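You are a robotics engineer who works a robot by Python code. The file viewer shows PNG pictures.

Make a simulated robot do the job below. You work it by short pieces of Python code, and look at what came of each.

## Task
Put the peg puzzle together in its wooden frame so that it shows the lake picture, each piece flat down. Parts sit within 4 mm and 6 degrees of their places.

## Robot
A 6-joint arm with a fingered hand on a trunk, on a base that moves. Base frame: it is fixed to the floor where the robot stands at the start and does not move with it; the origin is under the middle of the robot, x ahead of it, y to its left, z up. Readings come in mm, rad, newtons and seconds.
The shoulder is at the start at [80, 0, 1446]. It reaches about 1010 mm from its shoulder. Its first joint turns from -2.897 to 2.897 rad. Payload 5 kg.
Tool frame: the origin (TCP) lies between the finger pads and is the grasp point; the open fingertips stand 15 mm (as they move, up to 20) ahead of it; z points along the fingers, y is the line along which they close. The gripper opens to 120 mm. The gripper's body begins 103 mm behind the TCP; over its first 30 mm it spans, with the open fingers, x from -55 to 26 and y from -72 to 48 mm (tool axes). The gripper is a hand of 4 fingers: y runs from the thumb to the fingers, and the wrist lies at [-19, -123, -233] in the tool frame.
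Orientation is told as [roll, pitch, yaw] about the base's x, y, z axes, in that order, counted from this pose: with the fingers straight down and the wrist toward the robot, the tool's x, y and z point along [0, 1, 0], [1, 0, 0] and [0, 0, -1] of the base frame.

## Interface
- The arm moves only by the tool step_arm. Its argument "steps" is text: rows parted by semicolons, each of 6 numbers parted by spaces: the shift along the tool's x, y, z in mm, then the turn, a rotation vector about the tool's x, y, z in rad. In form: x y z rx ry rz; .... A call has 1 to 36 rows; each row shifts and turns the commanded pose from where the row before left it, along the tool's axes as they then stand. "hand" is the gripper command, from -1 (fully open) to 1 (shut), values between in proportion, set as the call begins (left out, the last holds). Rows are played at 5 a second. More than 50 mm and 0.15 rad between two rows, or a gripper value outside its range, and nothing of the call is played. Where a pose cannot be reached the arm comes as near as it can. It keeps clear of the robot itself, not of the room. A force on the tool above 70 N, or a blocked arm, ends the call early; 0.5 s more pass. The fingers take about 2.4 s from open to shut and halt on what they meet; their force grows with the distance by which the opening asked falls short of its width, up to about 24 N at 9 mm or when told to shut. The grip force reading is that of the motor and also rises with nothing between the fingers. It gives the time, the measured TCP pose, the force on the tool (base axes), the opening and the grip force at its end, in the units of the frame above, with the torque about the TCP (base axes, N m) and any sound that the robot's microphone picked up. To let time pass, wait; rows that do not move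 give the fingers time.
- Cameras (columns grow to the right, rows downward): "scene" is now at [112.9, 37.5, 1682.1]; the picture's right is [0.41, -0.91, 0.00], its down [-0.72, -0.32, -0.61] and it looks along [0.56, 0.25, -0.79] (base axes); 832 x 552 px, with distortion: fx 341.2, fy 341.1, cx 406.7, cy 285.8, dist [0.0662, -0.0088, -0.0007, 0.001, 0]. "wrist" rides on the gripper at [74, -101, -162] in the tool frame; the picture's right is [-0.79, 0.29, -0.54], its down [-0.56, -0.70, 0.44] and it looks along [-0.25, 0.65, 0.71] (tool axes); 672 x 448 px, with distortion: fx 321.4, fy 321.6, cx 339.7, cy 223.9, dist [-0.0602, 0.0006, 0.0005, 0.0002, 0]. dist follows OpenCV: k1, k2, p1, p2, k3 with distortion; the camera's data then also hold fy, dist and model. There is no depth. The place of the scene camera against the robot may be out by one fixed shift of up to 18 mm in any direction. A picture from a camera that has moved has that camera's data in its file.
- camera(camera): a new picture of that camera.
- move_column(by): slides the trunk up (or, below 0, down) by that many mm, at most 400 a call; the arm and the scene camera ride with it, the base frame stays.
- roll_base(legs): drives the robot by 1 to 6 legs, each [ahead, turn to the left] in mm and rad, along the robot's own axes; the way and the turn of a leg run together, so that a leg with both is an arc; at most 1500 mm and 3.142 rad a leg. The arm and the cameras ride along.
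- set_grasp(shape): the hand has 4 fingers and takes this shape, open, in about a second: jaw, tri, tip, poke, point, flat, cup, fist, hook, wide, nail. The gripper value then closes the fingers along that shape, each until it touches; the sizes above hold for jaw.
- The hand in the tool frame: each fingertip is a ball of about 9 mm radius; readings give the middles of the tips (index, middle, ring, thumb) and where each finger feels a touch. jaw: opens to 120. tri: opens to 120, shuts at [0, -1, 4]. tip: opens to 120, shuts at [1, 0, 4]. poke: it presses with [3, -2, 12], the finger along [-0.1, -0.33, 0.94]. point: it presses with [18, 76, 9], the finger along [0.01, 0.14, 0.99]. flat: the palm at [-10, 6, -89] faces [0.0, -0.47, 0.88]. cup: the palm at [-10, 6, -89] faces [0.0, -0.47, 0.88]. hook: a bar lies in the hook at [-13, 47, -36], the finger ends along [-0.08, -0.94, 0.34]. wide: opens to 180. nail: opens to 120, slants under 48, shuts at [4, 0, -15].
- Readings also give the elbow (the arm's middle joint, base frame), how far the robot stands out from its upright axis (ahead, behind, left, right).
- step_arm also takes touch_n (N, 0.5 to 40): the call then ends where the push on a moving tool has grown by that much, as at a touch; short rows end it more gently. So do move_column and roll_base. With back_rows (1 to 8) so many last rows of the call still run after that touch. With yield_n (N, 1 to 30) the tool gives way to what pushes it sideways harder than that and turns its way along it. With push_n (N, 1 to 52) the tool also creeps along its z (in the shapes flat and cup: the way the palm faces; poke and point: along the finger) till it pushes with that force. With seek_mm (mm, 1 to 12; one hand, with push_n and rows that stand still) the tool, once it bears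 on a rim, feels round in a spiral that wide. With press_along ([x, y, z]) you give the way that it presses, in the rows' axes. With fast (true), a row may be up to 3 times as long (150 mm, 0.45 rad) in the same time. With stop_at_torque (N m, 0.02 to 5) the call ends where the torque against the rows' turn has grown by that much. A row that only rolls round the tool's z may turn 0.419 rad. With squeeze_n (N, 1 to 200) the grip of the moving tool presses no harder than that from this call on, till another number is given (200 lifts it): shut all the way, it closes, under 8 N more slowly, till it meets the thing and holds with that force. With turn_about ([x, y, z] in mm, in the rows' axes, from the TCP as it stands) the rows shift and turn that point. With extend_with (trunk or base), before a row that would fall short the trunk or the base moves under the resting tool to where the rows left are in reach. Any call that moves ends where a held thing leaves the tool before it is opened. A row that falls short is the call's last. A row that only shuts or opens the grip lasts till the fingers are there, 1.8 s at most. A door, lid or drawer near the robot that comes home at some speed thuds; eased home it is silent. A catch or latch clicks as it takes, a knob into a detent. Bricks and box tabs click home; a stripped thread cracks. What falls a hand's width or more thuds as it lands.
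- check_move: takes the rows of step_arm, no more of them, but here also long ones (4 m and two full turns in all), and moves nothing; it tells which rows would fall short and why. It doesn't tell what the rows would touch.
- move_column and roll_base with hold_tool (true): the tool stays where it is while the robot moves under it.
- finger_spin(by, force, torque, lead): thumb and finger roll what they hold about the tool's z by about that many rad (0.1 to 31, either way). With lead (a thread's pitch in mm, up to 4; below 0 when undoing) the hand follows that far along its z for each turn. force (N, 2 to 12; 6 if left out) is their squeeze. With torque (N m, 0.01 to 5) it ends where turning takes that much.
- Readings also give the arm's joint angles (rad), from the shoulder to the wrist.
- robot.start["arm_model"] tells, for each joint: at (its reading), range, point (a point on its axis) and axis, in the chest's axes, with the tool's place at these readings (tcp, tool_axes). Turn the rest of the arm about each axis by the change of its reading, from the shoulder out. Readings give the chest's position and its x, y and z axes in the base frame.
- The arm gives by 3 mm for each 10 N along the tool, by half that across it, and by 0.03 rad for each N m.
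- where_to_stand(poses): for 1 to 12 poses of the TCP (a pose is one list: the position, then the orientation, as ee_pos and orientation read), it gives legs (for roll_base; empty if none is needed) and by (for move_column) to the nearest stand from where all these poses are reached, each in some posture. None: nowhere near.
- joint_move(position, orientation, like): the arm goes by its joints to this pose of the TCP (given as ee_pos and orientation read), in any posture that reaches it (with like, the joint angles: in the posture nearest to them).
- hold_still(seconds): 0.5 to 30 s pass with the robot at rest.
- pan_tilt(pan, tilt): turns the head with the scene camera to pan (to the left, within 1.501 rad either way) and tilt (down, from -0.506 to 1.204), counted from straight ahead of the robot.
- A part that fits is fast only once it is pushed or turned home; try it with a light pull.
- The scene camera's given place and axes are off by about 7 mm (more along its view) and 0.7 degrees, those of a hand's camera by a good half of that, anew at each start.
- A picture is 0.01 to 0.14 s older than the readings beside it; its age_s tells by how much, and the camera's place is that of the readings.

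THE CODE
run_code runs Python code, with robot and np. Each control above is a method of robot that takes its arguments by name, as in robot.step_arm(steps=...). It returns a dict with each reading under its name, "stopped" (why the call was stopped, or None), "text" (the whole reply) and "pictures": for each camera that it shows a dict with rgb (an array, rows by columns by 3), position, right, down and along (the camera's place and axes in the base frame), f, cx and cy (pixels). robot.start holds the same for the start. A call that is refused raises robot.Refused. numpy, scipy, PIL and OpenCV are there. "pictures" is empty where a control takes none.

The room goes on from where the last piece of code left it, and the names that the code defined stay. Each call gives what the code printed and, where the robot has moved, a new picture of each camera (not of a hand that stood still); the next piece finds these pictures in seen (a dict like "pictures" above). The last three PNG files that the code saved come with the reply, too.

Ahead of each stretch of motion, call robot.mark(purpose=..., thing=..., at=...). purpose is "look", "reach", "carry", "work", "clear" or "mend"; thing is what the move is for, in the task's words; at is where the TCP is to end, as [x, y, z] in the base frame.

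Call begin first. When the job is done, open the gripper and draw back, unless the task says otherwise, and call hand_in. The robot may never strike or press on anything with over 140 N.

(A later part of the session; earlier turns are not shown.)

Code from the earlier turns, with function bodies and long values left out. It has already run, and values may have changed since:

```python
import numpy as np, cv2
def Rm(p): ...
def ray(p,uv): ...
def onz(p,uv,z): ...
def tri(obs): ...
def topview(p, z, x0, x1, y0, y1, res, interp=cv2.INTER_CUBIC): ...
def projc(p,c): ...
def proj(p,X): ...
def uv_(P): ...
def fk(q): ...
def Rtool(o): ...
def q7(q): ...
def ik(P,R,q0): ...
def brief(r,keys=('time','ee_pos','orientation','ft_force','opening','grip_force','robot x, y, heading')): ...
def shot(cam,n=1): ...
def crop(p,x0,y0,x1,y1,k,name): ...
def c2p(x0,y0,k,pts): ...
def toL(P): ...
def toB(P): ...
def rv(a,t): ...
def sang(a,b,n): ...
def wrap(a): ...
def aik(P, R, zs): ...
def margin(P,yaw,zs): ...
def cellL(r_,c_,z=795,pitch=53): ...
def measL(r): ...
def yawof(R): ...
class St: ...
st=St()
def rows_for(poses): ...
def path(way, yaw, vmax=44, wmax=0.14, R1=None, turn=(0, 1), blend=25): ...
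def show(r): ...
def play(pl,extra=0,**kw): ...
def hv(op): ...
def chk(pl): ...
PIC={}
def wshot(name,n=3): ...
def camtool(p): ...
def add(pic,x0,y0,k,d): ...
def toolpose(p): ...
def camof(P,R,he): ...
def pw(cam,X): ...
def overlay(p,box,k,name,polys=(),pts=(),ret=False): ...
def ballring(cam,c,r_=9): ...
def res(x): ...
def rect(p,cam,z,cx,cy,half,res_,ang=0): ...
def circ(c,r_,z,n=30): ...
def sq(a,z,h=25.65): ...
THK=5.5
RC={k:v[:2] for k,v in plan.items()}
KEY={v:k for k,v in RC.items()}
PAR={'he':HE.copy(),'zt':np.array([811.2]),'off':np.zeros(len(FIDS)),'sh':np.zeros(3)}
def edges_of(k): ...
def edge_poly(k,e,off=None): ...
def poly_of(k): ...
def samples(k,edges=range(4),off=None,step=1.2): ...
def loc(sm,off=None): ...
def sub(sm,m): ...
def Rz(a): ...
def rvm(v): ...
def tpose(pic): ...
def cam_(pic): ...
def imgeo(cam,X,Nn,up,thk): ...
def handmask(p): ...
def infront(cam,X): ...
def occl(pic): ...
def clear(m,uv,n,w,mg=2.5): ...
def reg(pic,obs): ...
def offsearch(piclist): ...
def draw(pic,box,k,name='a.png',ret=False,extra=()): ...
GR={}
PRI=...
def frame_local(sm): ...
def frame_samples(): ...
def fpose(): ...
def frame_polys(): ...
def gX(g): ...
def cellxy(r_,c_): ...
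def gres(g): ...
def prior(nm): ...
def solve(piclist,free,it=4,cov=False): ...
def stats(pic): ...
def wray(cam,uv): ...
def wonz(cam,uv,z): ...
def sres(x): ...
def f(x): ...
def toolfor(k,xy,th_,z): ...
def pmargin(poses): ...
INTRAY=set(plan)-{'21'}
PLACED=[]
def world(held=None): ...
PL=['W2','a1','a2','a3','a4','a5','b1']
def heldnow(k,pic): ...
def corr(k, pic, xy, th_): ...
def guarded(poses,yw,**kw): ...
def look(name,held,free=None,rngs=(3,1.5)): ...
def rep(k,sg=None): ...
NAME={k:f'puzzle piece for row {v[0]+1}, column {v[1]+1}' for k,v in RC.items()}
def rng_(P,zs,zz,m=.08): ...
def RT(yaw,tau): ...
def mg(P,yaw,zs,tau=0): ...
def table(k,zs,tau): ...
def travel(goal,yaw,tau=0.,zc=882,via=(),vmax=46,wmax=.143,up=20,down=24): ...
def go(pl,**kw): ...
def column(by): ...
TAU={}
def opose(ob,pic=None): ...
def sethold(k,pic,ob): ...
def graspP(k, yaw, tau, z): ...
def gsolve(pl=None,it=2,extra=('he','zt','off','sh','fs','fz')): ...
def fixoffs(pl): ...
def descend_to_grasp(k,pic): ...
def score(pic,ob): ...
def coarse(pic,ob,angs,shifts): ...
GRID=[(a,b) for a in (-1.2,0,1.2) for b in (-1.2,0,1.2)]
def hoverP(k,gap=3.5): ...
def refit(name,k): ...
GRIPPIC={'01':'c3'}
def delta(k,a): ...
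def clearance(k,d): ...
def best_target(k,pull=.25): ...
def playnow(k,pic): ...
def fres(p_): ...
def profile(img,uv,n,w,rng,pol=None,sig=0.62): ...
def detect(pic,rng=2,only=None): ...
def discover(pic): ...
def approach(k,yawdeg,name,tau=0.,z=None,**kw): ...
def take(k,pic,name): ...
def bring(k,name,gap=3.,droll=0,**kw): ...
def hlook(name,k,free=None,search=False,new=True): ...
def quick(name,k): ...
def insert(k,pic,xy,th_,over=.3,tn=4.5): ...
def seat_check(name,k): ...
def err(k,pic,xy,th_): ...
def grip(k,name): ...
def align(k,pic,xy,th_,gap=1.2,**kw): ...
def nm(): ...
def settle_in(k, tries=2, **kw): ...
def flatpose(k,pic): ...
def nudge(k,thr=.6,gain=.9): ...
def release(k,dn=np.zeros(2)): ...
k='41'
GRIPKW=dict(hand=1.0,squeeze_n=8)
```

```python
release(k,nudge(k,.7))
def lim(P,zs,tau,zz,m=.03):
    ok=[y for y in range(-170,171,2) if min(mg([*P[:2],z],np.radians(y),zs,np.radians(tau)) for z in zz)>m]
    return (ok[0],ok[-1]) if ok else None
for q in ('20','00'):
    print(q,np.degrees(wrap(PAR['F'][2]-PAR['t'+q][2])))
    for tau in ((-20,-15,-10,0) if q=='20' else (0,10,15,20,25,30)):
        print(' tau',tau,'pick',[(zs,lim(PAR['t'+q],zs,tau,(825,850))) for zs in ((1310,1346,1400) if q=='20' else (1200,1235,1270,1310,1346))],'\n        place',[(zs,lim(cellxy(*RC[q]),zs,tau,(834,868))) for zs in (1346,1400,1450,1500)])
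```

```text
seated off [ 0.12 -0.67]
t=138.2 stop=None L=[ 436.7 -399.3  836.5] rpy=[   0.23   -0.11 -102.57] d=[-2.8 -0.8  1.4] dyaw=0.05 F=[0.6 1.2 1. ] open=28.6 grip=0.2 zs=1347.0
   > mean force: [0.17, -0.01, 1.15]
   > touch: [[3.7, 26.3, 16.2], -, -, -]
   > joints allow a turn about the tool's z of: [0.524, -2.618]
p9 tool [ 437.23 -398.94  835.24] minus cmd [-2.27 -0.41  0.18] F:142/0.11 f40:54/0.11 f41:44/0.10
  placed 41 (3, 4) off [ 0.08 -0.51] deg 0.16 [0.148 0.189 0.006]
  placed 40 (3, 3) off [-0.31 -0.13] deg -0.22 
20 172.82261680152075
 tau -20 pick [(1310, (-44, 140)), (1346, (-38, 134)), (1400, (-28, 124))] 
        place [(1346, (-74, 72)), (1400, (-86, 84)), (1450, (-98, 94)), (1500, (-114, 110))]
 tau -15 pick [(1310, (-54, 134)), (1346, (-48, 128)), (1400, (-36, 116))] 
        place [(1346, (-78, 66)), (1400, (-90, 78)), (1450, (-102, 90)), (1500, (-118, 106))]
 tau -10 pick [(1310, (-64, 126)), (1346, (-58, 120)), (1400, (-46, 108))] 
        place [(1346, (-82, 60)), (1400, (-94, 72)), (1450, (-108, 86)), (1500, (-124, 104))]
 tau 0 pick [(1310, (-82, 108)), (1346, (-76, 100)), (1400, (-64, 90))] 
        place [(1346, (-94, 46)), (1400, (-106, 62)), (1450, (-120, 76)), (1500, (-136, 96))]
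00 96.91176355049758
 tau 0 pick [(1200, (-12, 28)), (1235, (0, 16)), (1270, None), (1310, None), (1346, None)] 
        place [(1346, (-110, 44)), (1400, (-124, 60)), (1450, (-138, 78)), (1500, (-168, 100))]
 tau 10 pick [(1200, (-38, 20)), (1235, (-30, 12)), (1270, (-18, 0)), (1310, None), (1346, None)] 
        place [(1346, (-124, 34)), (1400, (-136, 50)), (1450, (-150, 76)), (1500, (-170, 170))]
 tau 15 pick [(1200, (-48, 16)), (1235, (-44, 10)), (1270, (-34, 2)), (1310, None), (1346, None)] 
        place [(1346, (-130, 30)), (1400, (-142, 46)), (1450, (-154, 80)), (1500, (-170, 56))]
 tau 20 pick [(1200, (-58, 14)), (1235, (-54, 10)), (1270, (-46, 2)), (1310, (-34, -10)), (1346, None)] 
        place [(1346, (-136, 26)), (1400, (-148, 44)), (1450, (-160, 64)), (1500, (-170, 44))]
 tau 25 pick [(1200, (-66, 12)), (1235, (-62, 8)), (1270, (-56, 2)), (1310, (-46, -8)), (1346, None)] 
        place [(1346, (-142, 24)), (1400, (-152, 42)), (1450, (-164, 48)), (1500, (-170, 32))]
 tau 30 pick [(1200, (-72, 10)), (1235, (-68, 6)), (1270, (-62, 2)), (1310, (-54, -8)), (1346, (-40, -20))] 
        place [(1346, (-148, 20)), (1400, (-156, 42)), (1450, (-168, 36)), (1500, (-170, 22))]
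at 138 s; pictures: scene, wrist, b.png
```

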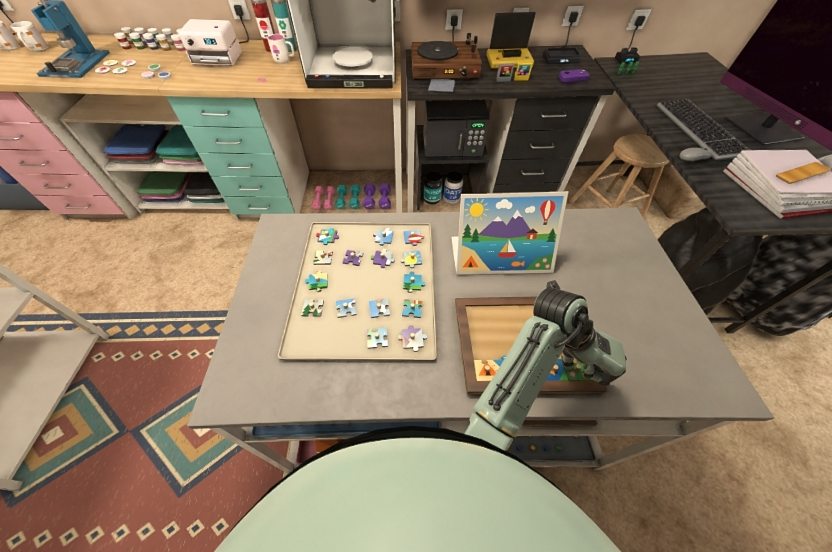

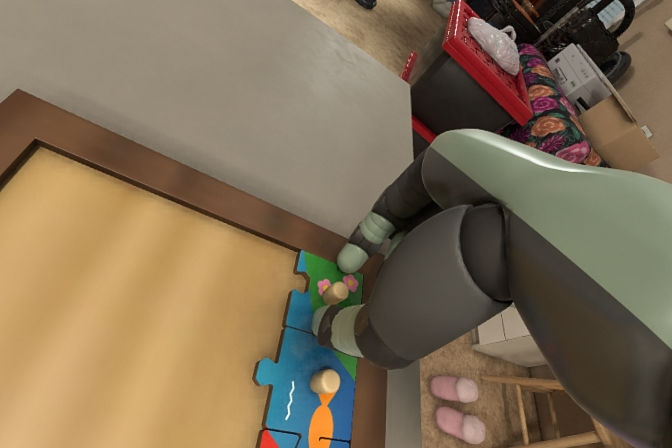

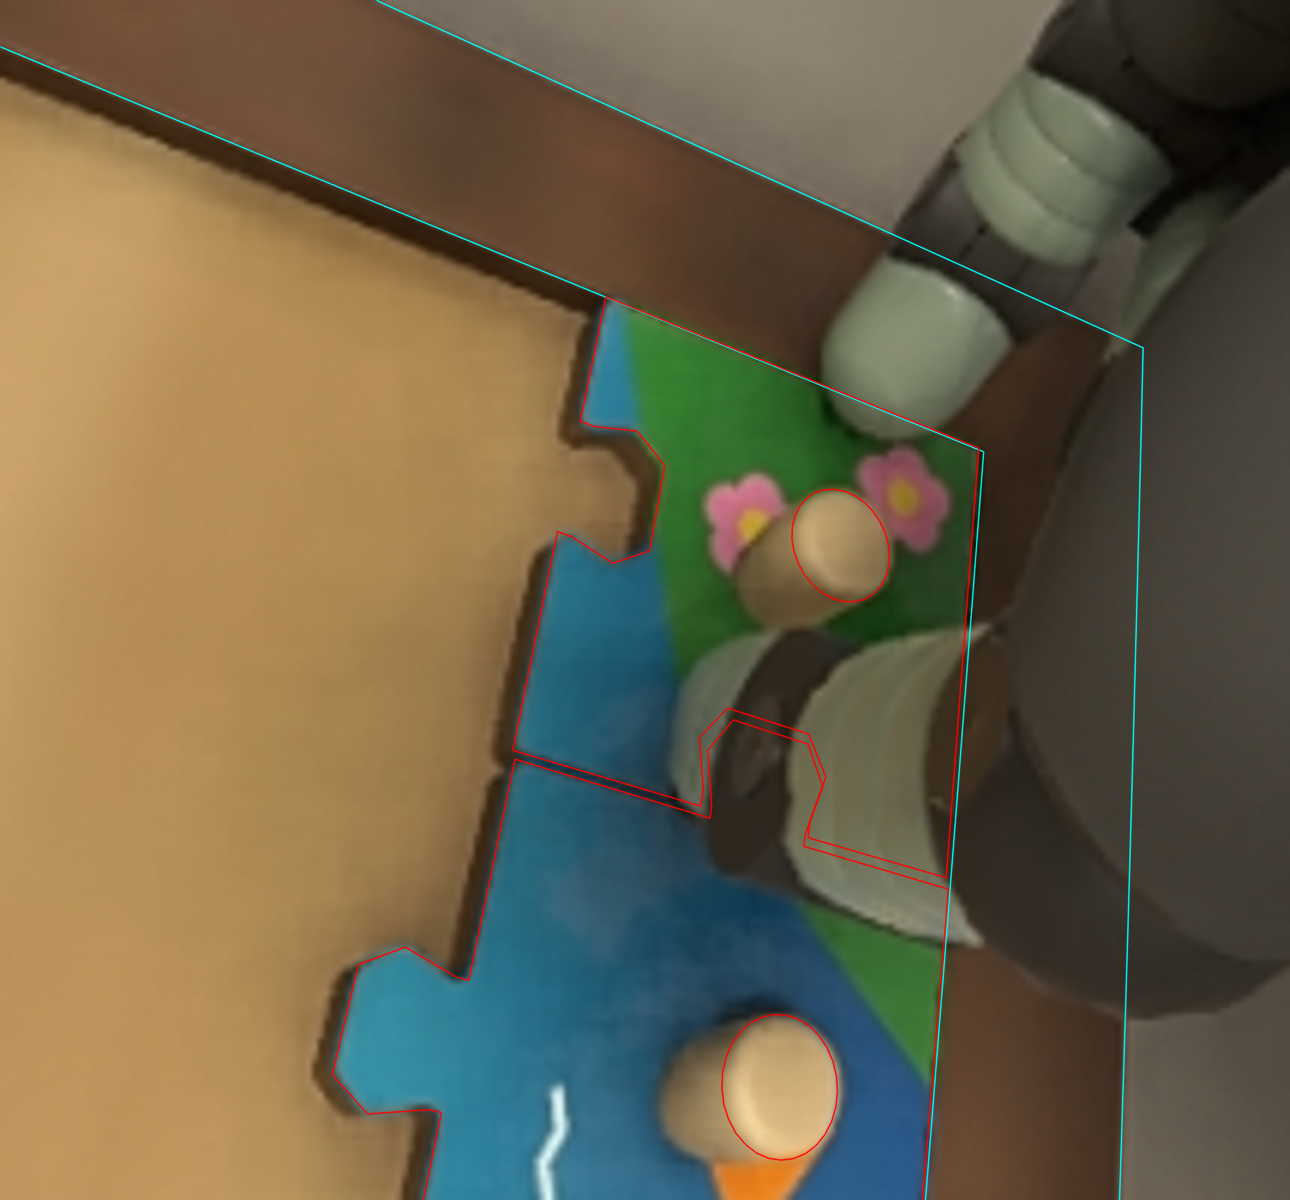

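```python
GZ=PAR['zt'][0]+15.7
k='20';approach(k,96,nm(),zc=878)
take(k,PL[-1],nm());draw(PL[-1],(200,200,415,400),5,'b.png')
robot.mark(purpose="carry",thing=NAME[k],at=toB([*cellxy(*RC[k]),836]).tolist())
column(60)
xy,th_=bring(k,nm(),zc=st.P[2]);draw(PL[-1],(200,200,415,400),6)
```

```text
rows 29 margin 0.15 
t=144.7 stop=None L=[715.6 247.7 832.4] rpy=[-0.06  0.   96.03] d=[ 0.  -1.8  1.3] dyaw=0.03 F=[ 0.9  0.4 -0.3] open=24.9 grip=0.0 zs=1347.0
   > mean force: [0.16, -0.43, -0.28]
   > joints allow a turn about the tool's z of: [2.967, 0.0]
p10 tool [714.64 248.32 832.46] minus cmd [-0.91 -1.24  1.35] t00:65/0.10 t10:63/0.08 t20:48/0.14 t30:120/0.08 t31:115/0.10
to go [-0.3   0.64 -5.94]
corr [-0.3   0.64 -5.94]
t=145.5 stop=None L=[716.1 249.3 826.3] rpy=[-0.06  0.   96.03] d=[ 0.9 -0.9  1.1] dyaw=0.03 F=[ 0.2 -0.5  0.3] open=24.9 grip=0.0 zs=1347.0
   > touch: [[4.8, 24.0, 16.0], -, -, -]
   > joints allow a turn about the tool's z of: [2.967, 0.0]
t=147.0 stop=None L=[716.1 249.2 826.2] rpy=[-0.06  0.   96.03] d=[ 0.8 -1.   1. ] dyaw=0.03 F=[ 0.8 -0.4  0.5] open=5.4 grip=7.9 zs=1347.0
   > mean force: [0.07, -0.18, 1.27]
   > touch: [[1.9, 4.0, 7.0], -, -, [-0.5, -9.2, 4.0]]
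   > joints allow a turn about the tool's z of: [2.967, 0.0]
p11 score 0.45 t00:64/0.10 t10:64/0.14 t30:120/0.09 t31:111/0.09 t20b:67/0.07 | moved [ 0.99 -3.22] 1.4 deg in hand [ -4.399   0.642 -15.552   0.003  -0.      1.625] sd [0.041 0.043 0.068] [3.3, 7.6, 6.0] [0.0, -17.8, 4.0]
Traceback (most recent call last):
  File "code62", line 4, in <module>
    take(k,PL[-1],nm());draw(PL[-1],(200,200,415,400),5,'b.png')
    ~~~~^^^^^^^^^^^^^^^
  File "code47", line 6, in take
    play(pl);grip(k,name);GRIPPIC[k]=name
             ~~~~^^^^^^^^
  File "code56", line 14, in grip
    assert 6<st.last['opening']<14 and s>.55 and st.last['grip_force']>2.5
           ^^^^^^^^^^^^^^^^^^^^^^^^^^^^^^^^^^^^^^^^^^^^^^^^^^^^^^^^^^^^^^^
AssertionError
at 147 s; pictures: scene, wrist
```

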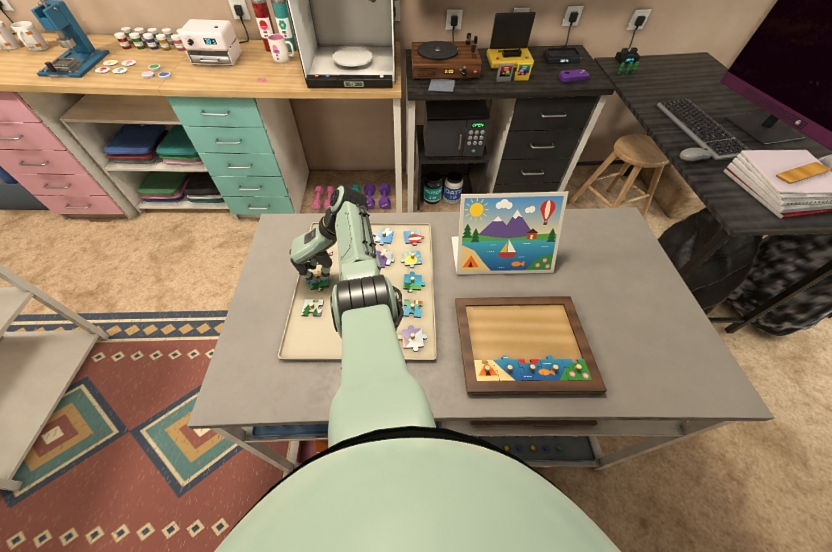

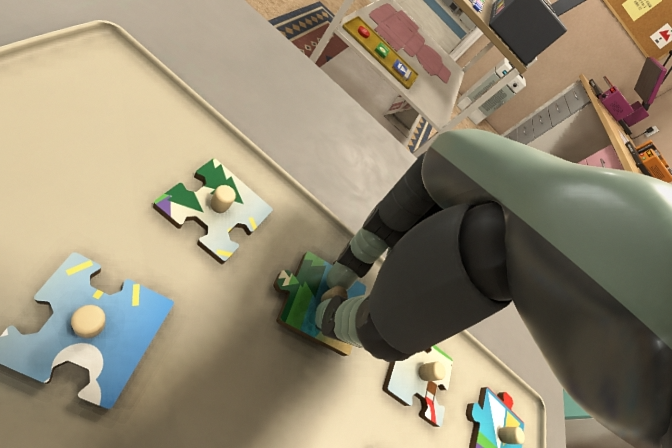

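```python
GRIPPIC[k]=PL[-1];draw(PL[-1],(250,225,400,375),8)
GZ=PAR['zt'][0]+16.2
```

```text
at 147 s; pictures: a.png
```

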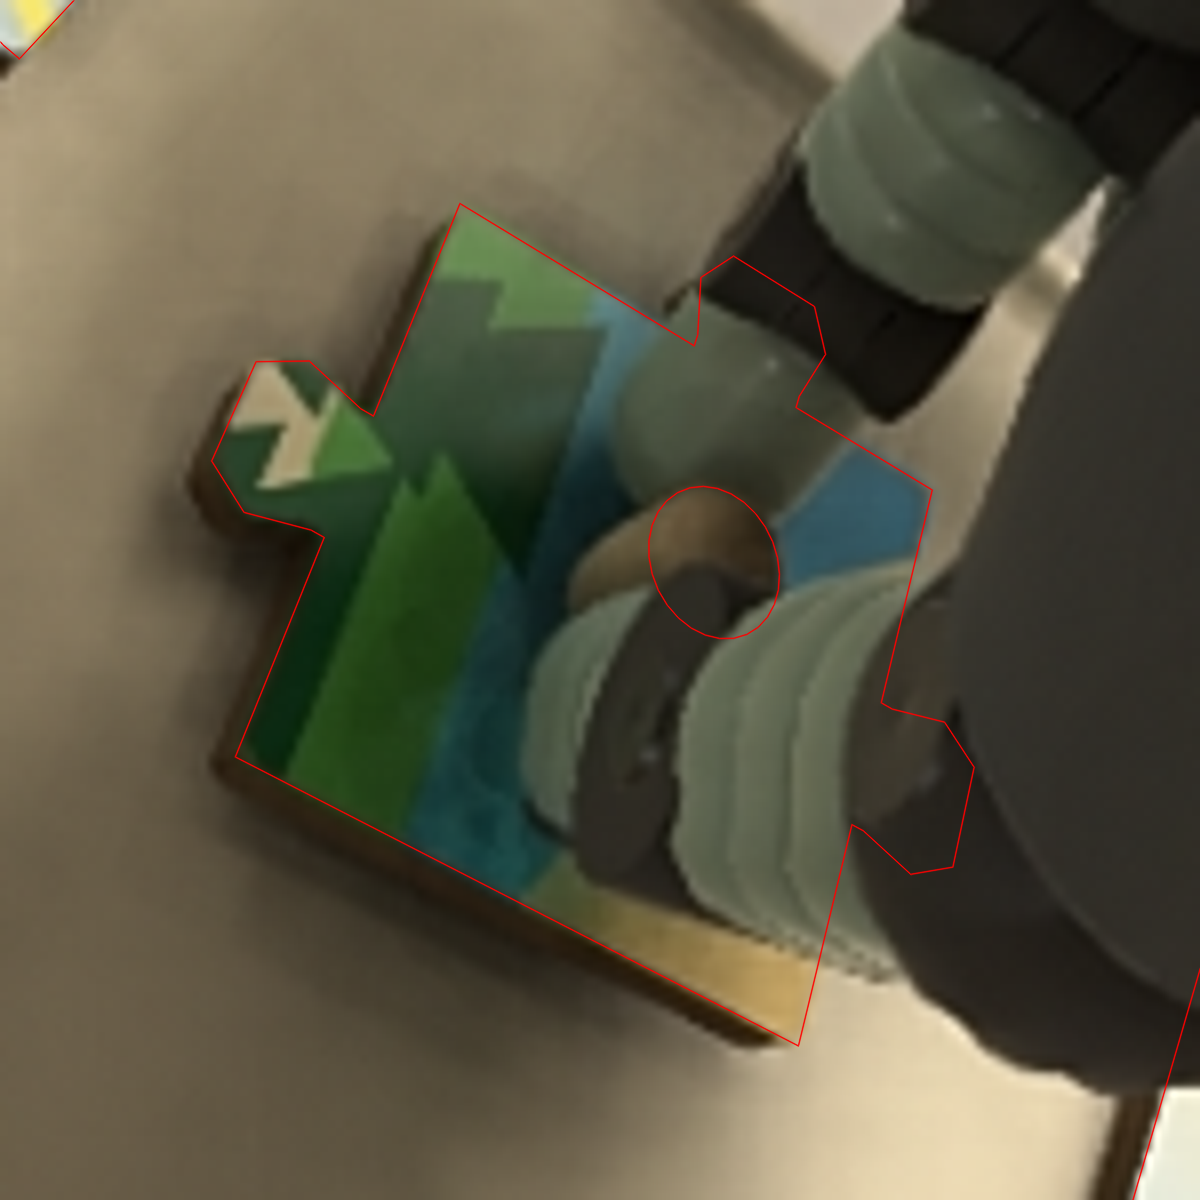

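```python
robot.mark(purpose="carry",thing=NAME[k],at=toB([*cellxy(*RC[k]),836]).tolist())
column(60)
PRI['h'+k][1][:]=[2,1.2,.5,.03,.04,.05]
def inhand(k):
    name=nm();wshot(name);reg(name,['h'+k]);ob='h'+k;old=PAR[ob].copy()
    coarse(name,ob,np.arange(-18,18.1,3),[(a,0) for a in (-1.5,0,1.5,3)]);s=coarse(name,ob,np.arange(-2,2.1,1),[(a*.7,b*.7) for a,b in GRID]);PRI[ob][0][5]=PAR[ob][5]
    for rng in (3,1.5): detect(name,rng);sg=solve([name],[ob])
    print(name,'score %.2f'%s,stats(name),'change',(PAR[ob]-old)[:3].round(2),np.degrees(PAR[ob]-old)[3:].round(2),'sd',sg[ob][:3]);return name
draw(inhand(k),(250,225,400,375),6,'b.png')
xy,th_=bring(k,nm(),zc=st.P[2]);draw(PL[-1],(200,200,415,400),6)
```

```text
t=148.3 stop=None L=[713.7 248.8 886.5] rpy=[-0.06  0.   96.03] d=[-1.5 -1.4  1.3] dyaw=0.03 F=[-0.3 -0.1 -0.9] open=5.4 grip=8.0 zs=1407.5
   > touch: [[1.3, 1.9, 6.2], -, -, [-0.6, -10.3, 4.2]]
p12 score 0.79 h20:73/0.12 change [0.25 0.14 0.26] [-0.48  0.37  0.82] sd [0.231 0.182 0.392]
rows 26 margin 0.20 
t=154.1 stop=None L=[ 486.5 -193.4  844.5] rpy=[ -0.06   0.29 -93.4 ] d=[-2.4 -0.6  1.1] dyaw=0.06 F=[-0.4 -0.7  0. ] open=4.6 grip=7.5 zs=1407.5
   > mean force: [-0.16, -0.02, -0.32]
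   > touch: [[1.7, 2.3, 5.0], -, -, [-0.3, -8.9, 3.8]]
   > joints allow a turn about the tool's z of: [0.349, -2.793]
  search score 0.73
p13 tool-cmd [-2.69 -0.92  0.84] F:332/0.10 f21:22/0.06 f40:29/0.26 f41:45/0.26 h20:97/0.08
  piece z 828.61 tilt [2.73 0.37] to cell [-1.88 -0.09] dth -1.51 in hand change [ 0.11 -0.17 -0.08] [-0.68  2.46 -1.75] sd [0.24 0.17 0.42] [0.75 0.52 0.37]
  placed 21 (3, 0) off [-0.68  0.43] deg -0.39 [0.26  0.12  0.006]
  target off [-0.23  0.05] -0.37 deg play 0.39
  play now -1.13
at 154 s; pictures: scene, wrist, b.png, a.png
```

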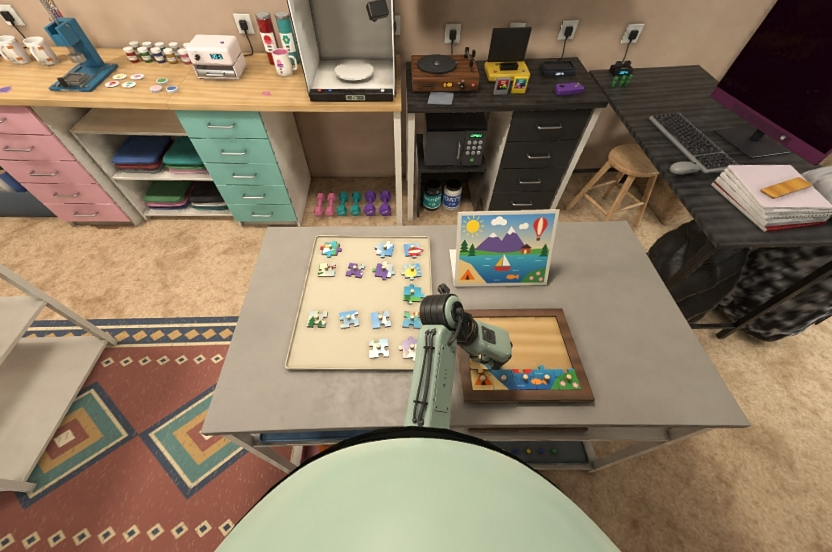

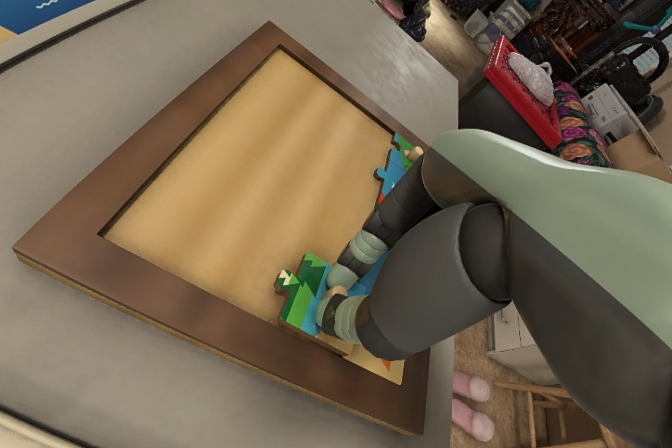

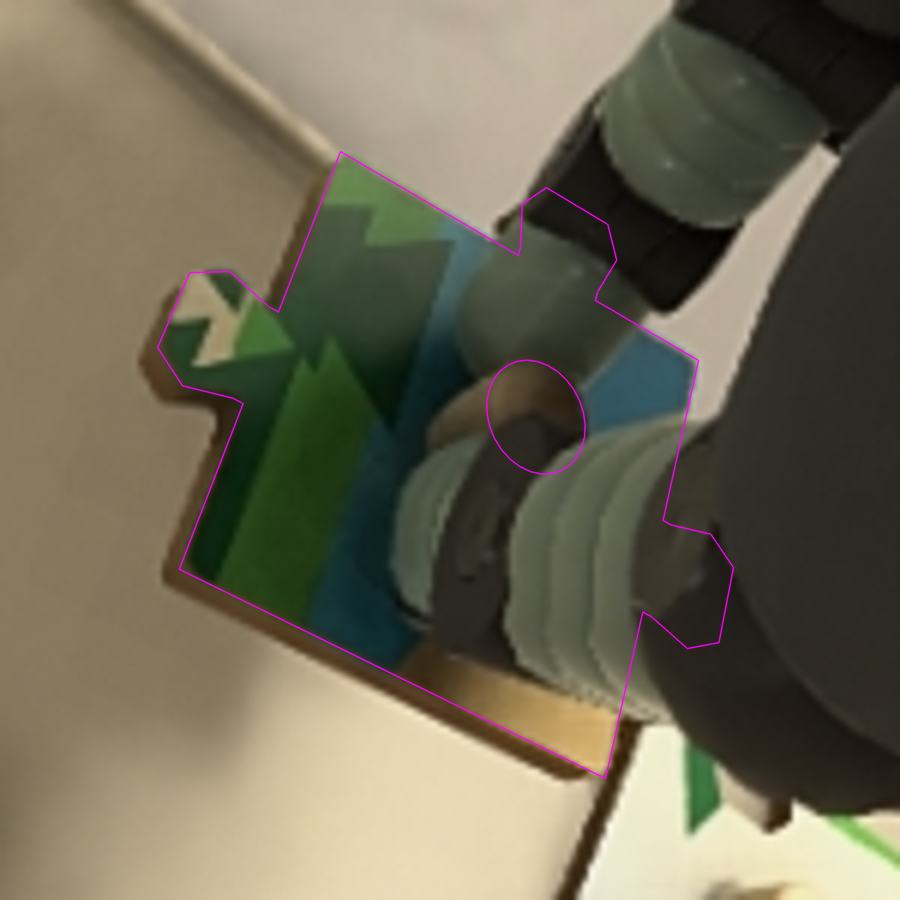

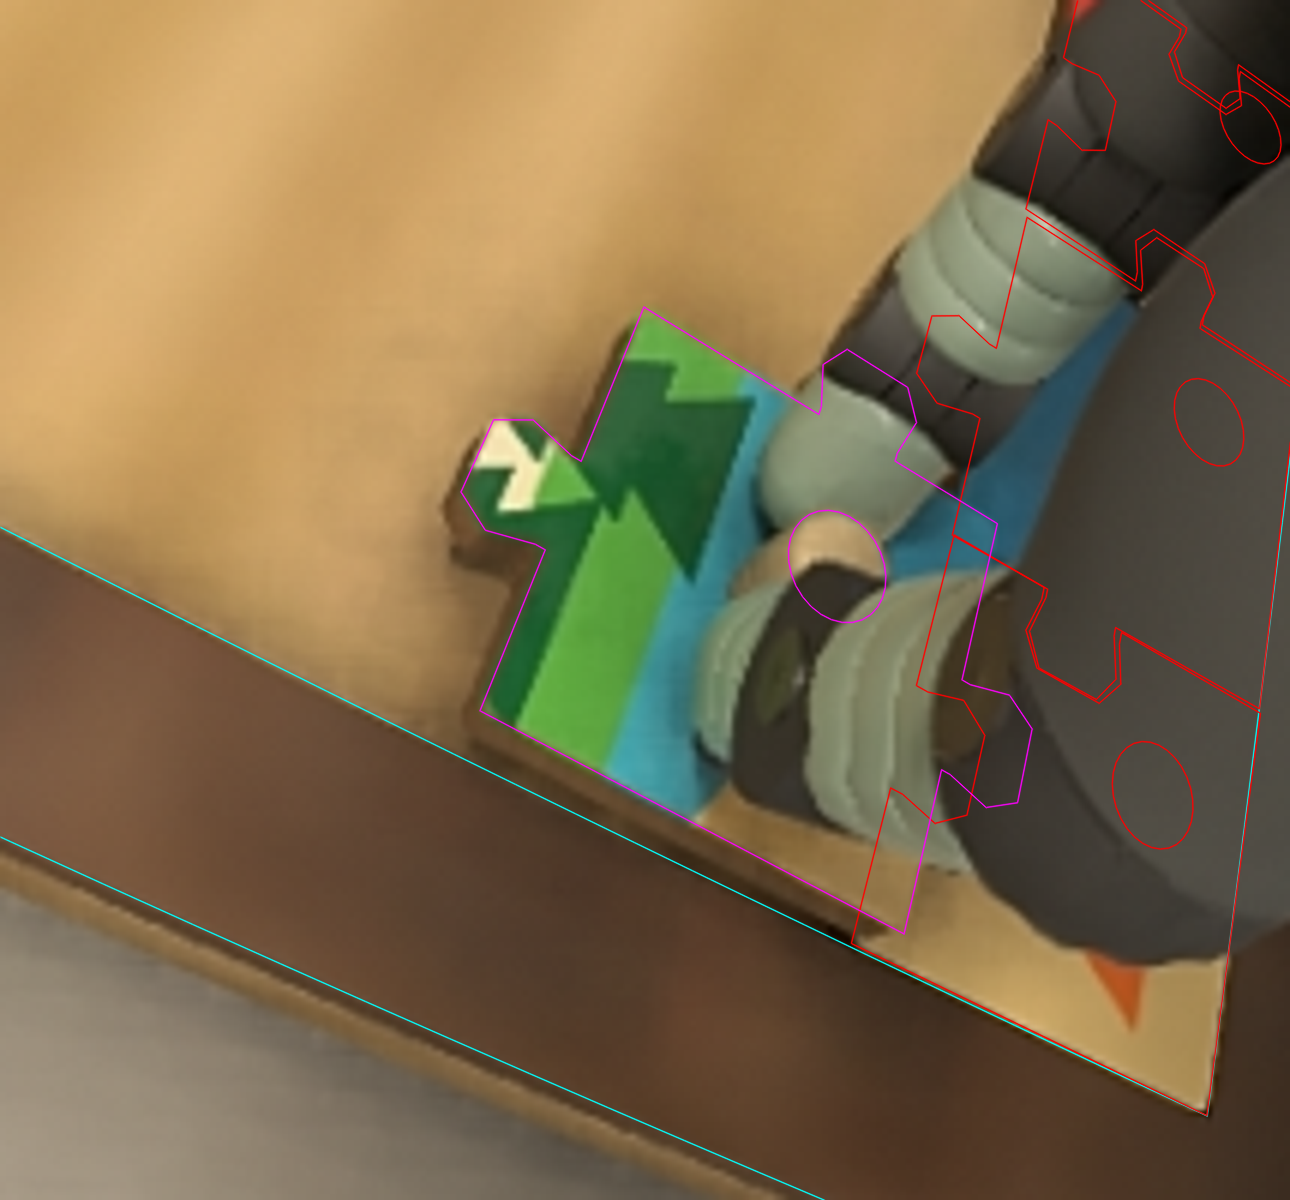

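```python
def firstpic(q):
    for i,p_ in enumerate(PL):
        if 'f'+q in PIC[p_]['obs']: return i
def gsolve(it=2):
    valid={}
    for q in PLACED:
        valid['f'+q]=max([firstpic(q)]+[firstpic(KEY[n]) for _,_,f,n in edges_of(q) if f and KEY[n] in PLACED])
    saved={p_:GR[p_] for p_ in PL};rel={q:delta(q,PAR['f'+q]) for q in PLACED}
    for i,p_ in enumerate(PL): GR[p_]=[g for g in GR[p_] if g['ob'][0] in 'tF' or (g['ob'][0]=='f' and i>=valid[g['ob']])]
    try:
        obs_=sorted({g['ob'] for p_ in PL for g in GR[p_]}|set(valid))
        for q in PLACED: PRI['f'+q]=(PAR['f'+q].copy(),np.array([.8,.8,.02]))
        sg=solve(PL,['c'+p_ for p_ in PL]+obs_+['he','zt','off','sh','fs','fz'],it=it)
    finally: GR.update(saved)
    for q in PLACED: PRI['f'+q]=(PAR['f'+q].copy(),np.array([.2,.2,.006]))
    print('he',PAR['he'][:3],np.degrees(PAR['he'][3:]),'zt',PAR['zt'],'F',PAR['F'],PAR['fs'],PAR['fz'])
    print(' placed:',' '.join(f"{RC[q]}:({d[0]:.2f},{d[1]:.2f},{np.degrees(d[2]):.2f})" for q in PLACED for d in [delta(q,PAR['f'+q])]));return sg
PRI['fz']=(np.array([820.,820.]),np.array([2.,1.]))
sg=gsolve(3);hlook(PL[-1],k,new=False);xy,th_=best_target(k)
```

```text
he [-0.294 -1.55   2.136] [-0.02   0.363  0.367] zt [810.82] F [ 515.635 -292.859    0.008] [104.192 129.896  24.512] [819.811 819.915]
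 placed: (3, 0):(-0.55,0.18,-0.32) (3, 1):(-0.28,0.33,0.36) (3, 2):(0.30,-0.11,-0.21) (3, 3):(-0.17,-0.36,-0.18) (3, 4):(0.23,-0.71,0.22)
p13 tool-cmd [-2.6  -0.97  0.8 ] F:333/0.07 f21:22/0.06 f40:29/0.14 f41:45/0.23 h20:96/0.08
  piece z 828.59 tilt [2.74 0.4 ] to cell [-1.87 -0.15] dth -1.50 in hand change [ 0.19 -0.18 -0.07] [-0.7   2.48 -0.02] sd [0.24 0.17 0.42] [0.76 0.52 0.37]
  placed 21 (3, 0) off [-0.57  0.28] deg -0.33 [0.185 0.109 0.005]
  target off [-0.19  0.01] -0.26 deg play 0.44
at 154 s; pictures: none, as the robot has not moved
```

```python
def lowpt(k,pic):
    P,R=opose('h'+k,pic);return P-R[:,2]*THK*.6
def corr(k,pic,xy,th_):
    _,e=heldnow(k,pic);P=lowpt(k,pic);Pt,_=tpose(pic);dth=wrap(th_-e[2]);Pn=Pt+Rz(dth)@(P-Pt)
    return st.P+np.r_[np.array(xy)-Pn[:2],0],st.yaw+dth
def err(k,pic,xy,th_):
    _,e=heldnow(k,pic);return np.linalg.norm(lowpt(k,pic)[:2]-xy),abs(np.degrees(wrap(e[2]-th_)))
def settle_in(k,tries=2,**kw):
    pic=PL[-1];xy,th_=best_target(k)
    for i in range(tries+1):
        e_=err(k,pic,xy,th_);P,e=heldnow(k,pic);gap=P[2]-PAR['fz'][1]-THK
        if e_[0]<.9 and e_[1]<1.2 and (i>0 or gap<4):
            insert(k,pic,xy,th_,over=0.);pic=nm();h=seat_check(pic,k);print('ABOVE SEAT %.2f'%h);draw(pic,(200,200,415,400),6);return h
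        if i==tries: break
        align(k,pic,xy,th_,1.0+26*np.hypot(*e[:2]),**kw);kw={};pic=nm();hlook(pic,k,search=True);xy,th_=best_target(k);playnow(k,pic)
    print('NOT LOWERED');draw(pic,(200,200,415,400),6)
h=settle_in(k)
```

```text
target off [-0.19  0.01] -0.26 deg play 0.44
  move [ 1.79 -0.02 -0.92] 1.24 deg
t=155.0 stop=None L=[ 490.6 -194.5  843.8] rpy=[ -0.06   0.17 -92.54] d=[-0.  -1.7  1.3] dyaw=-0.32 F=[0.2 0.3 0. ] open=4.6 grip=8.1 zs=1407.5
   > mean force: [0.13, -0.47, -0.01]
   > touch: [[1.0, 1.6, 5.6], -, -, [-0.5, -9.0, 3.9]]
   > joints allow a turn about the tool's z of: [0.349, -2.793]
  search score 0.79
p14 tool-cmd [-2.01 -1.03  1.3 ] F:337/0.08 f21:27/0.07 f40:21/0.10 f41:44/0.23 h20:96/0.08
  piece z 828.16 tilt [2.69 0.41] to cell [ 0.43 -0.24] dth -0.50 in hand change [ 0.2  -0.19 -0.07] [-0.69  2.46  0.01] sd [0.24 0.17 0.42] [0.74 0.52 0.36]
  placed 21 (3, 0) off [-0.56  0.27] deg -0.34 [0.179 0.106 0.005]
  target off [-0.19 -0.  ] -0.24 deg play 0.44
  play now 0.19
  move [-0.57  0.08  0.  ] 0.26 deg down 8.2
t=157.2 stop=None L=[ 488.6 -193.5  836.5] rpy=[ -0.06   0.17 -92.54] d=[-1.5 -0.8  2.3] dyaw=-0.58 F=[-0.3 -0.4 -0.5] open=5.4 grip=3.8 zs=1407.5
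   > mean force: [0.35, -0.22, -0.1]
   > touch: [[0.8, 2.0, 4.9], -, -, [-0.5, -8.7, 3.7]]
   > joints allow a turn about the tool's z of: [0.524, -2.967]
p15 tool-cmd [-2.05 -0.48  1.61] F:351/0.08 f21:19/0.11 f40:21/0.12 f41:45/0.21 h20:100/0.08
  piece z 820.13 tilt [0.19 0.06] to cell [-0.06 -0.12] dth -0.42 in hand change [ 0.71 -0.04 -0.17] [-0.25 -0.03  0.08] sd [0.24 0.16 0.42] [0.65 0.54 0.29]
  placed 21 (3, 0) off [-0.57  0.27] deg -0.34 [0.182 0.113 0.005]
ABOVE SEAT 0.21
at 157 s; pictures: scene, wrist, a.png
```

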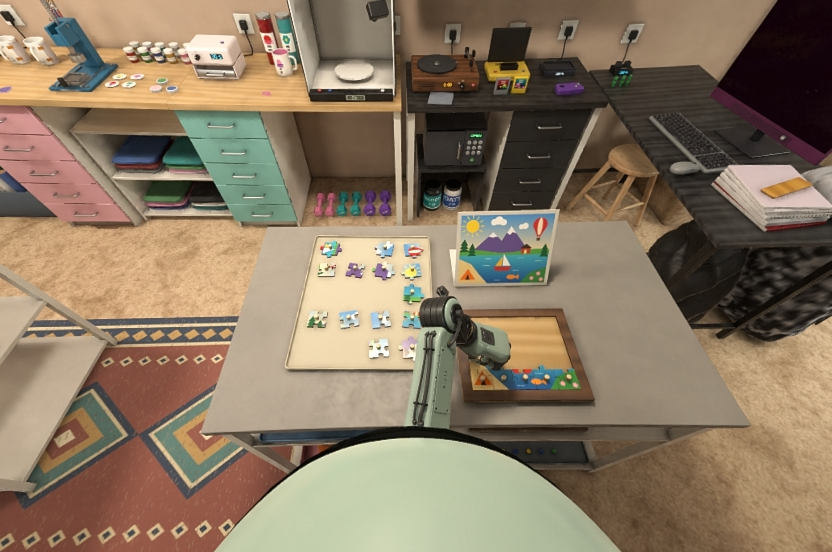

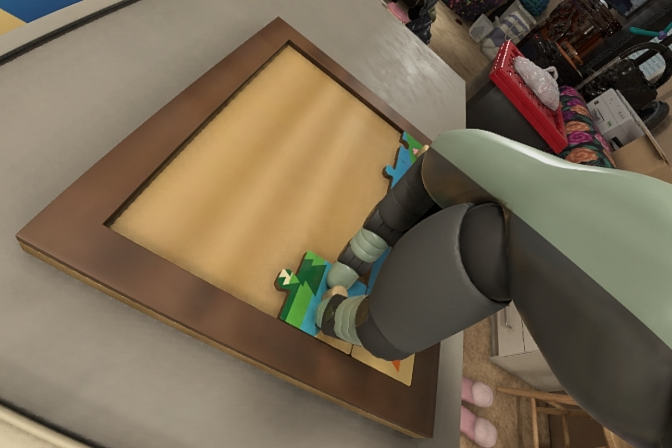

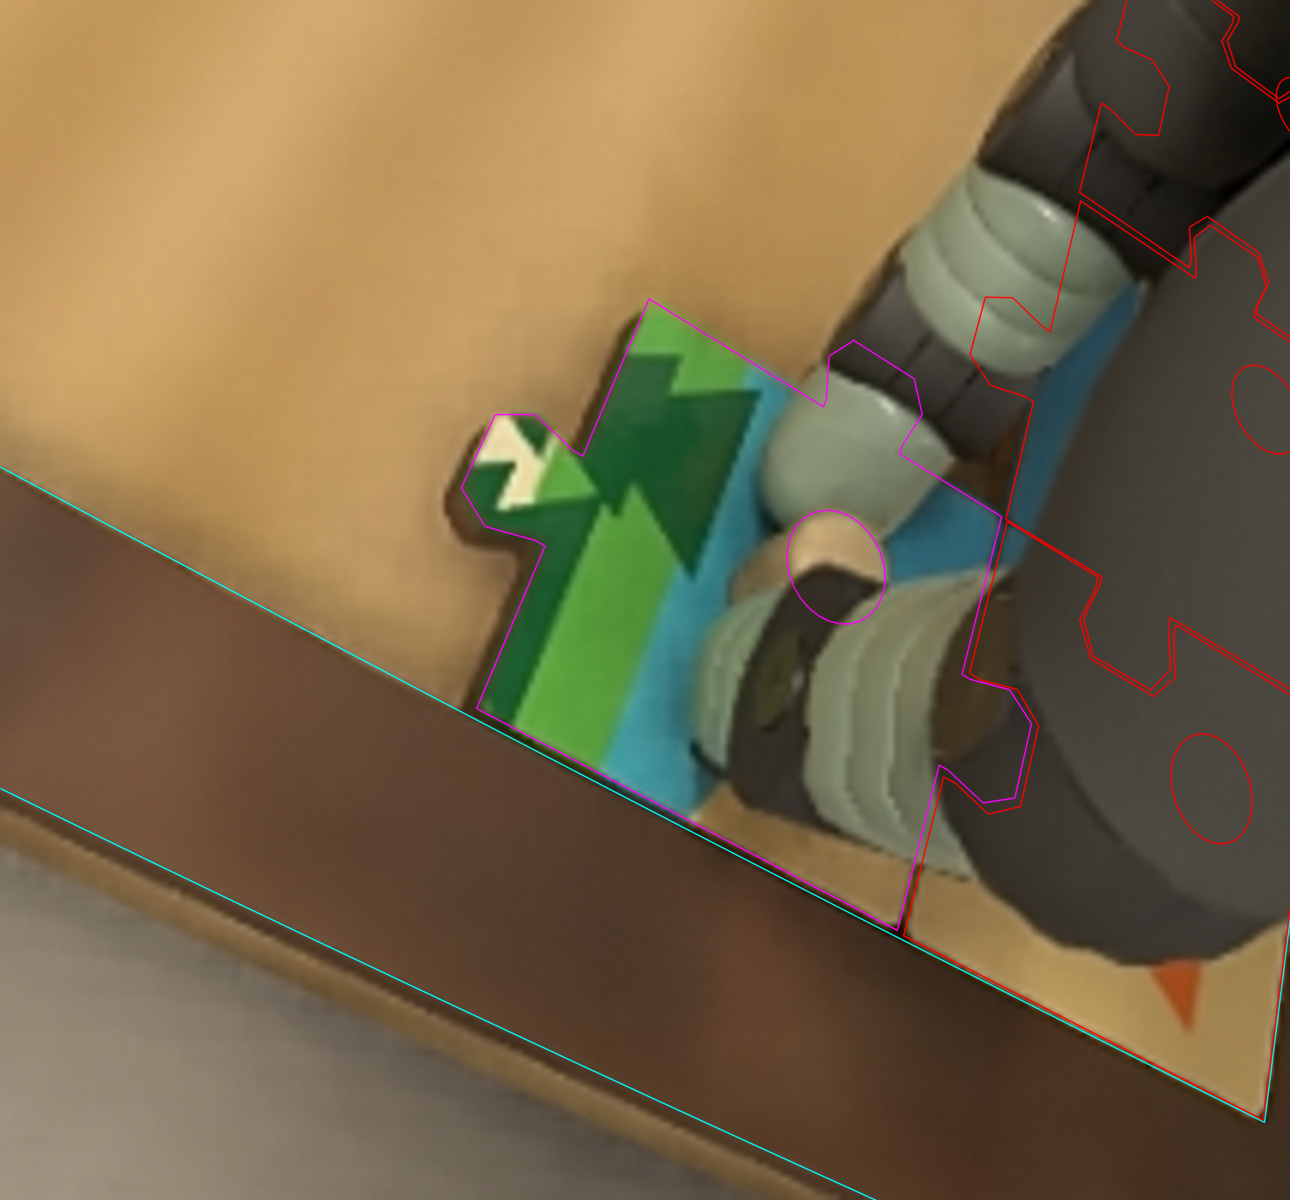

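```python
def grip(k,name):
    play(([(st.P,st.R)],st.yaw,st.tilt),extra=2,**GRIPKW)
    INTRAY.discard(k);ob='t'+k+'b';PAR[ob]=PAR['t'+k].copy();PAR[ob][2]+=np.radians(2)
    wshot(name);reg(name,world()+[ob]);PL.append(name);GRIPPIC[k]=name
    oth=[o for o in world() if o!=ob];detect(name,3,oth);solve([name],['c'+name])
    back=-Rz(st.yaw)[:2,0]
    coarse(name,ob,range(-18,19,2),[back*a for a in (0,1.5,3)]);coarse(name,ob,range(-3,4,1),GRID)
    for rng in (2.5,1.5):
        detect(name,rng);sg=solve([name],['c'+name,ob])
    s=coarse(name,ob,[0],[(0,0)])
    print(name,'score %.2f'%s,stats(name),'| moved',(PAR[ob][:2]-PAR['t'+k][:2]).round(2),'%.1f deg'%np.degrees(PAR[ob][2]-PAR['t'+k][2]),'in hand',sethold(k,name,ob),'sd',sg['c'+name][:3])
    PRI['h'+k][1][:]=[.8,1,.25,.02,.02,.05];draw(name,(240,220,400,380),5,'c.png')
    assert 3.5<st.last['opening']<14 and s>.55 and st.last['grip_force']>2.5
def approach(k,yawdeg,name,tau=0.,z=None,**kw):
    yw=np.radians(yawdeg);TAU[k]=np.radians(tau);z=z or GZ+4.5
    robot.mark(purpose="reach",thing=NAME[k],at=toB(graspP(k,yw,TAU[k],GZ)).tolist())
    go(travel(graspP(k,yw,TAU[k],z)+[.5,.8,-.8],yw,TAU[k],**kw),extra=2)
    look(name,None,rngs=(4,2));detect(name,1.5);solve([name],['c'+name,'t'+k])
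    d=graspP(k,st.yaw,TAU[k],GZ)-tpose(name)[0];print('to go',d.round(2));assert np.linalg.norm(d[:2])<4
BIAS=np.array([1.6,.6,-.8]);GZ=PAR['zt'][0]+16.25
release(k,nudge(k,.7))
k='42';approach(k,50,nm(),zc=875);take(k,PL[-1],nm())
xy,th_=bring(k,nm(),gap=2.5);draw(PL[-1],(200,200,415,400),6)
```

```text
seated off [-0.15 -0.24]
t=159.1 stop=None L=[ 488.6 -193.5  836.5] rpy=[ -0.06   0.17 -92.54] d=[-1.5 -0.8  2.3] dyaw=-0.58 F=[ 0.1  0.1 -0.4] open=24.2 grip=0.1 zs=1407.5
   > mean force: [-0.09, 0.08, 0.17]
   > joints allow a turn about the tool's z of: [0.524, -2.967]
p16 tool [ 488.11 -193.24  835.83] minus cmd [-2.   -0.5   1.61] F:349/0.08 f21:8/0.14 f40:21/0.09 f41:45/0.17 f20:51/0.09
  placed 20 (2, 0) off [-0.28 -0.16] deg -0.64 [0.141 0.159 0.006]
  placed 21 (3, 0) off [-0.57  0.3 ] deg -0.39 
rows 22 margin 0.25 
t=164.0 stop=None L=[531.6  72.  833. ] rpy=[-0.06  0.17 49.79] d=[-0.4 -1.4  2.2] dyaw=-0.21 F=[-0.5  0.5 -0.2] open=24.2 grip=0.0 zs=1407.5
   > mean force: [-0.08, -0.24, 0.05]
   > joints allow a turn about the tool's z of: [2.269, -1.047]
p17 tool [532.36  72.33 831.95] minus cmd [ 0.36 -0.99  1.18] t10:8/0.59 t13:22/0.21 t23:109/0.09 t30:99/0.12 t31:58/0.17 t33:102/0.10 t42:66/0.08 t43:60/0.12
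to go [-0.87  0.2  -4.89]
corr [-0.87  0.2  -4.89]
t=164.8 stop=None L=[531.1  73.1 828.1] rpy=[-0.06  0.17 49.79] d=[ 0.  -0.4  2.2] dyaw=-0.21 F=[ 0.7 -1.7  0.9] open=24.2 grip=0.2 zs=1407.5
   > joints allow a turn about the tool's z of: [2.443, -1.047]
t=166.7 stop=None L=[531.1  73.2 828.1] rpy=[-0.17  0.06 49.79] d=[-0.1 -0.3  2.2] dyaw=-0.21 F=[0.9 0.  0.1] open=4.5 grip=7.5 zs=1407.5
   > mean force: [0.03, 0.08, 0.37]
   > touch: [[2.0, 4.9, 5.6], -, -, [-0.6, -6.4, 4.3]]
   > joints allow a turn about the tool's z of: [2.443, -1.047]
p18 score 0.73 t10:11/0.19 t23:110/0.08 t30:98/0.14 t31:56/0.08 t33:106/0.09 t43:59/0.12 t42b:64/0.09 | moved [-0.21 -0.08] 5.0 deg in hand [ -1.343   1.01  -16.515   0.003   0.002   0.877] sd [0.11  0.076 0.137]
rows 17 margin 0.44 
t=170.9 stop=None L=[ 490.2 -243.6  845.9] rpy=[  0.17   0.   -50.2 ] d=[-0.8 -1.3  2.3] dyaw=-0.42 F=[-0.2 -0.3  0.2] open=5.8 grip=7.9 zs=1407.5
   > mean force: [0.16, 0.1, -0.13]
   > touch: [[1.7, 6.1, 3.7], -, -, [-0.3, -7.0, 4.9]]
   > joints allow a turn about the tool's z of: [1.222, -2.094]
  search score 0.82
p19 tool-cmd [-1.57 -1.42  1.83] F:292/0.08 f21:13/0.18 f01:28/0.06 f22:9/0.29 f20:85/0.12 h42:90/0.09
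  piece z 828.96 tilt [0.39 0.06] to cell [-0.05 -1.1 ] dth -1.33 in hand change [ 0.16 -0.28  0.01] [-0.02  0.21 -1.02] sd [0.18 0.15 0.23] [0.72 0.54 0.26]
  placed 20 (2, 0) off [-0.48 -0.1 ] deg -0.77 [0.128 0.085 0.003]
  placed 01 (3, 1) off [-0.35  0.33] deg 0.51 [0.125 0.3   0.006]
  target off [-0.49  0.13] -0.11 deg play 0.04
  play now -0.98
at 171 s; pictures: scene, wrist, b.png, c.png, a.png
```

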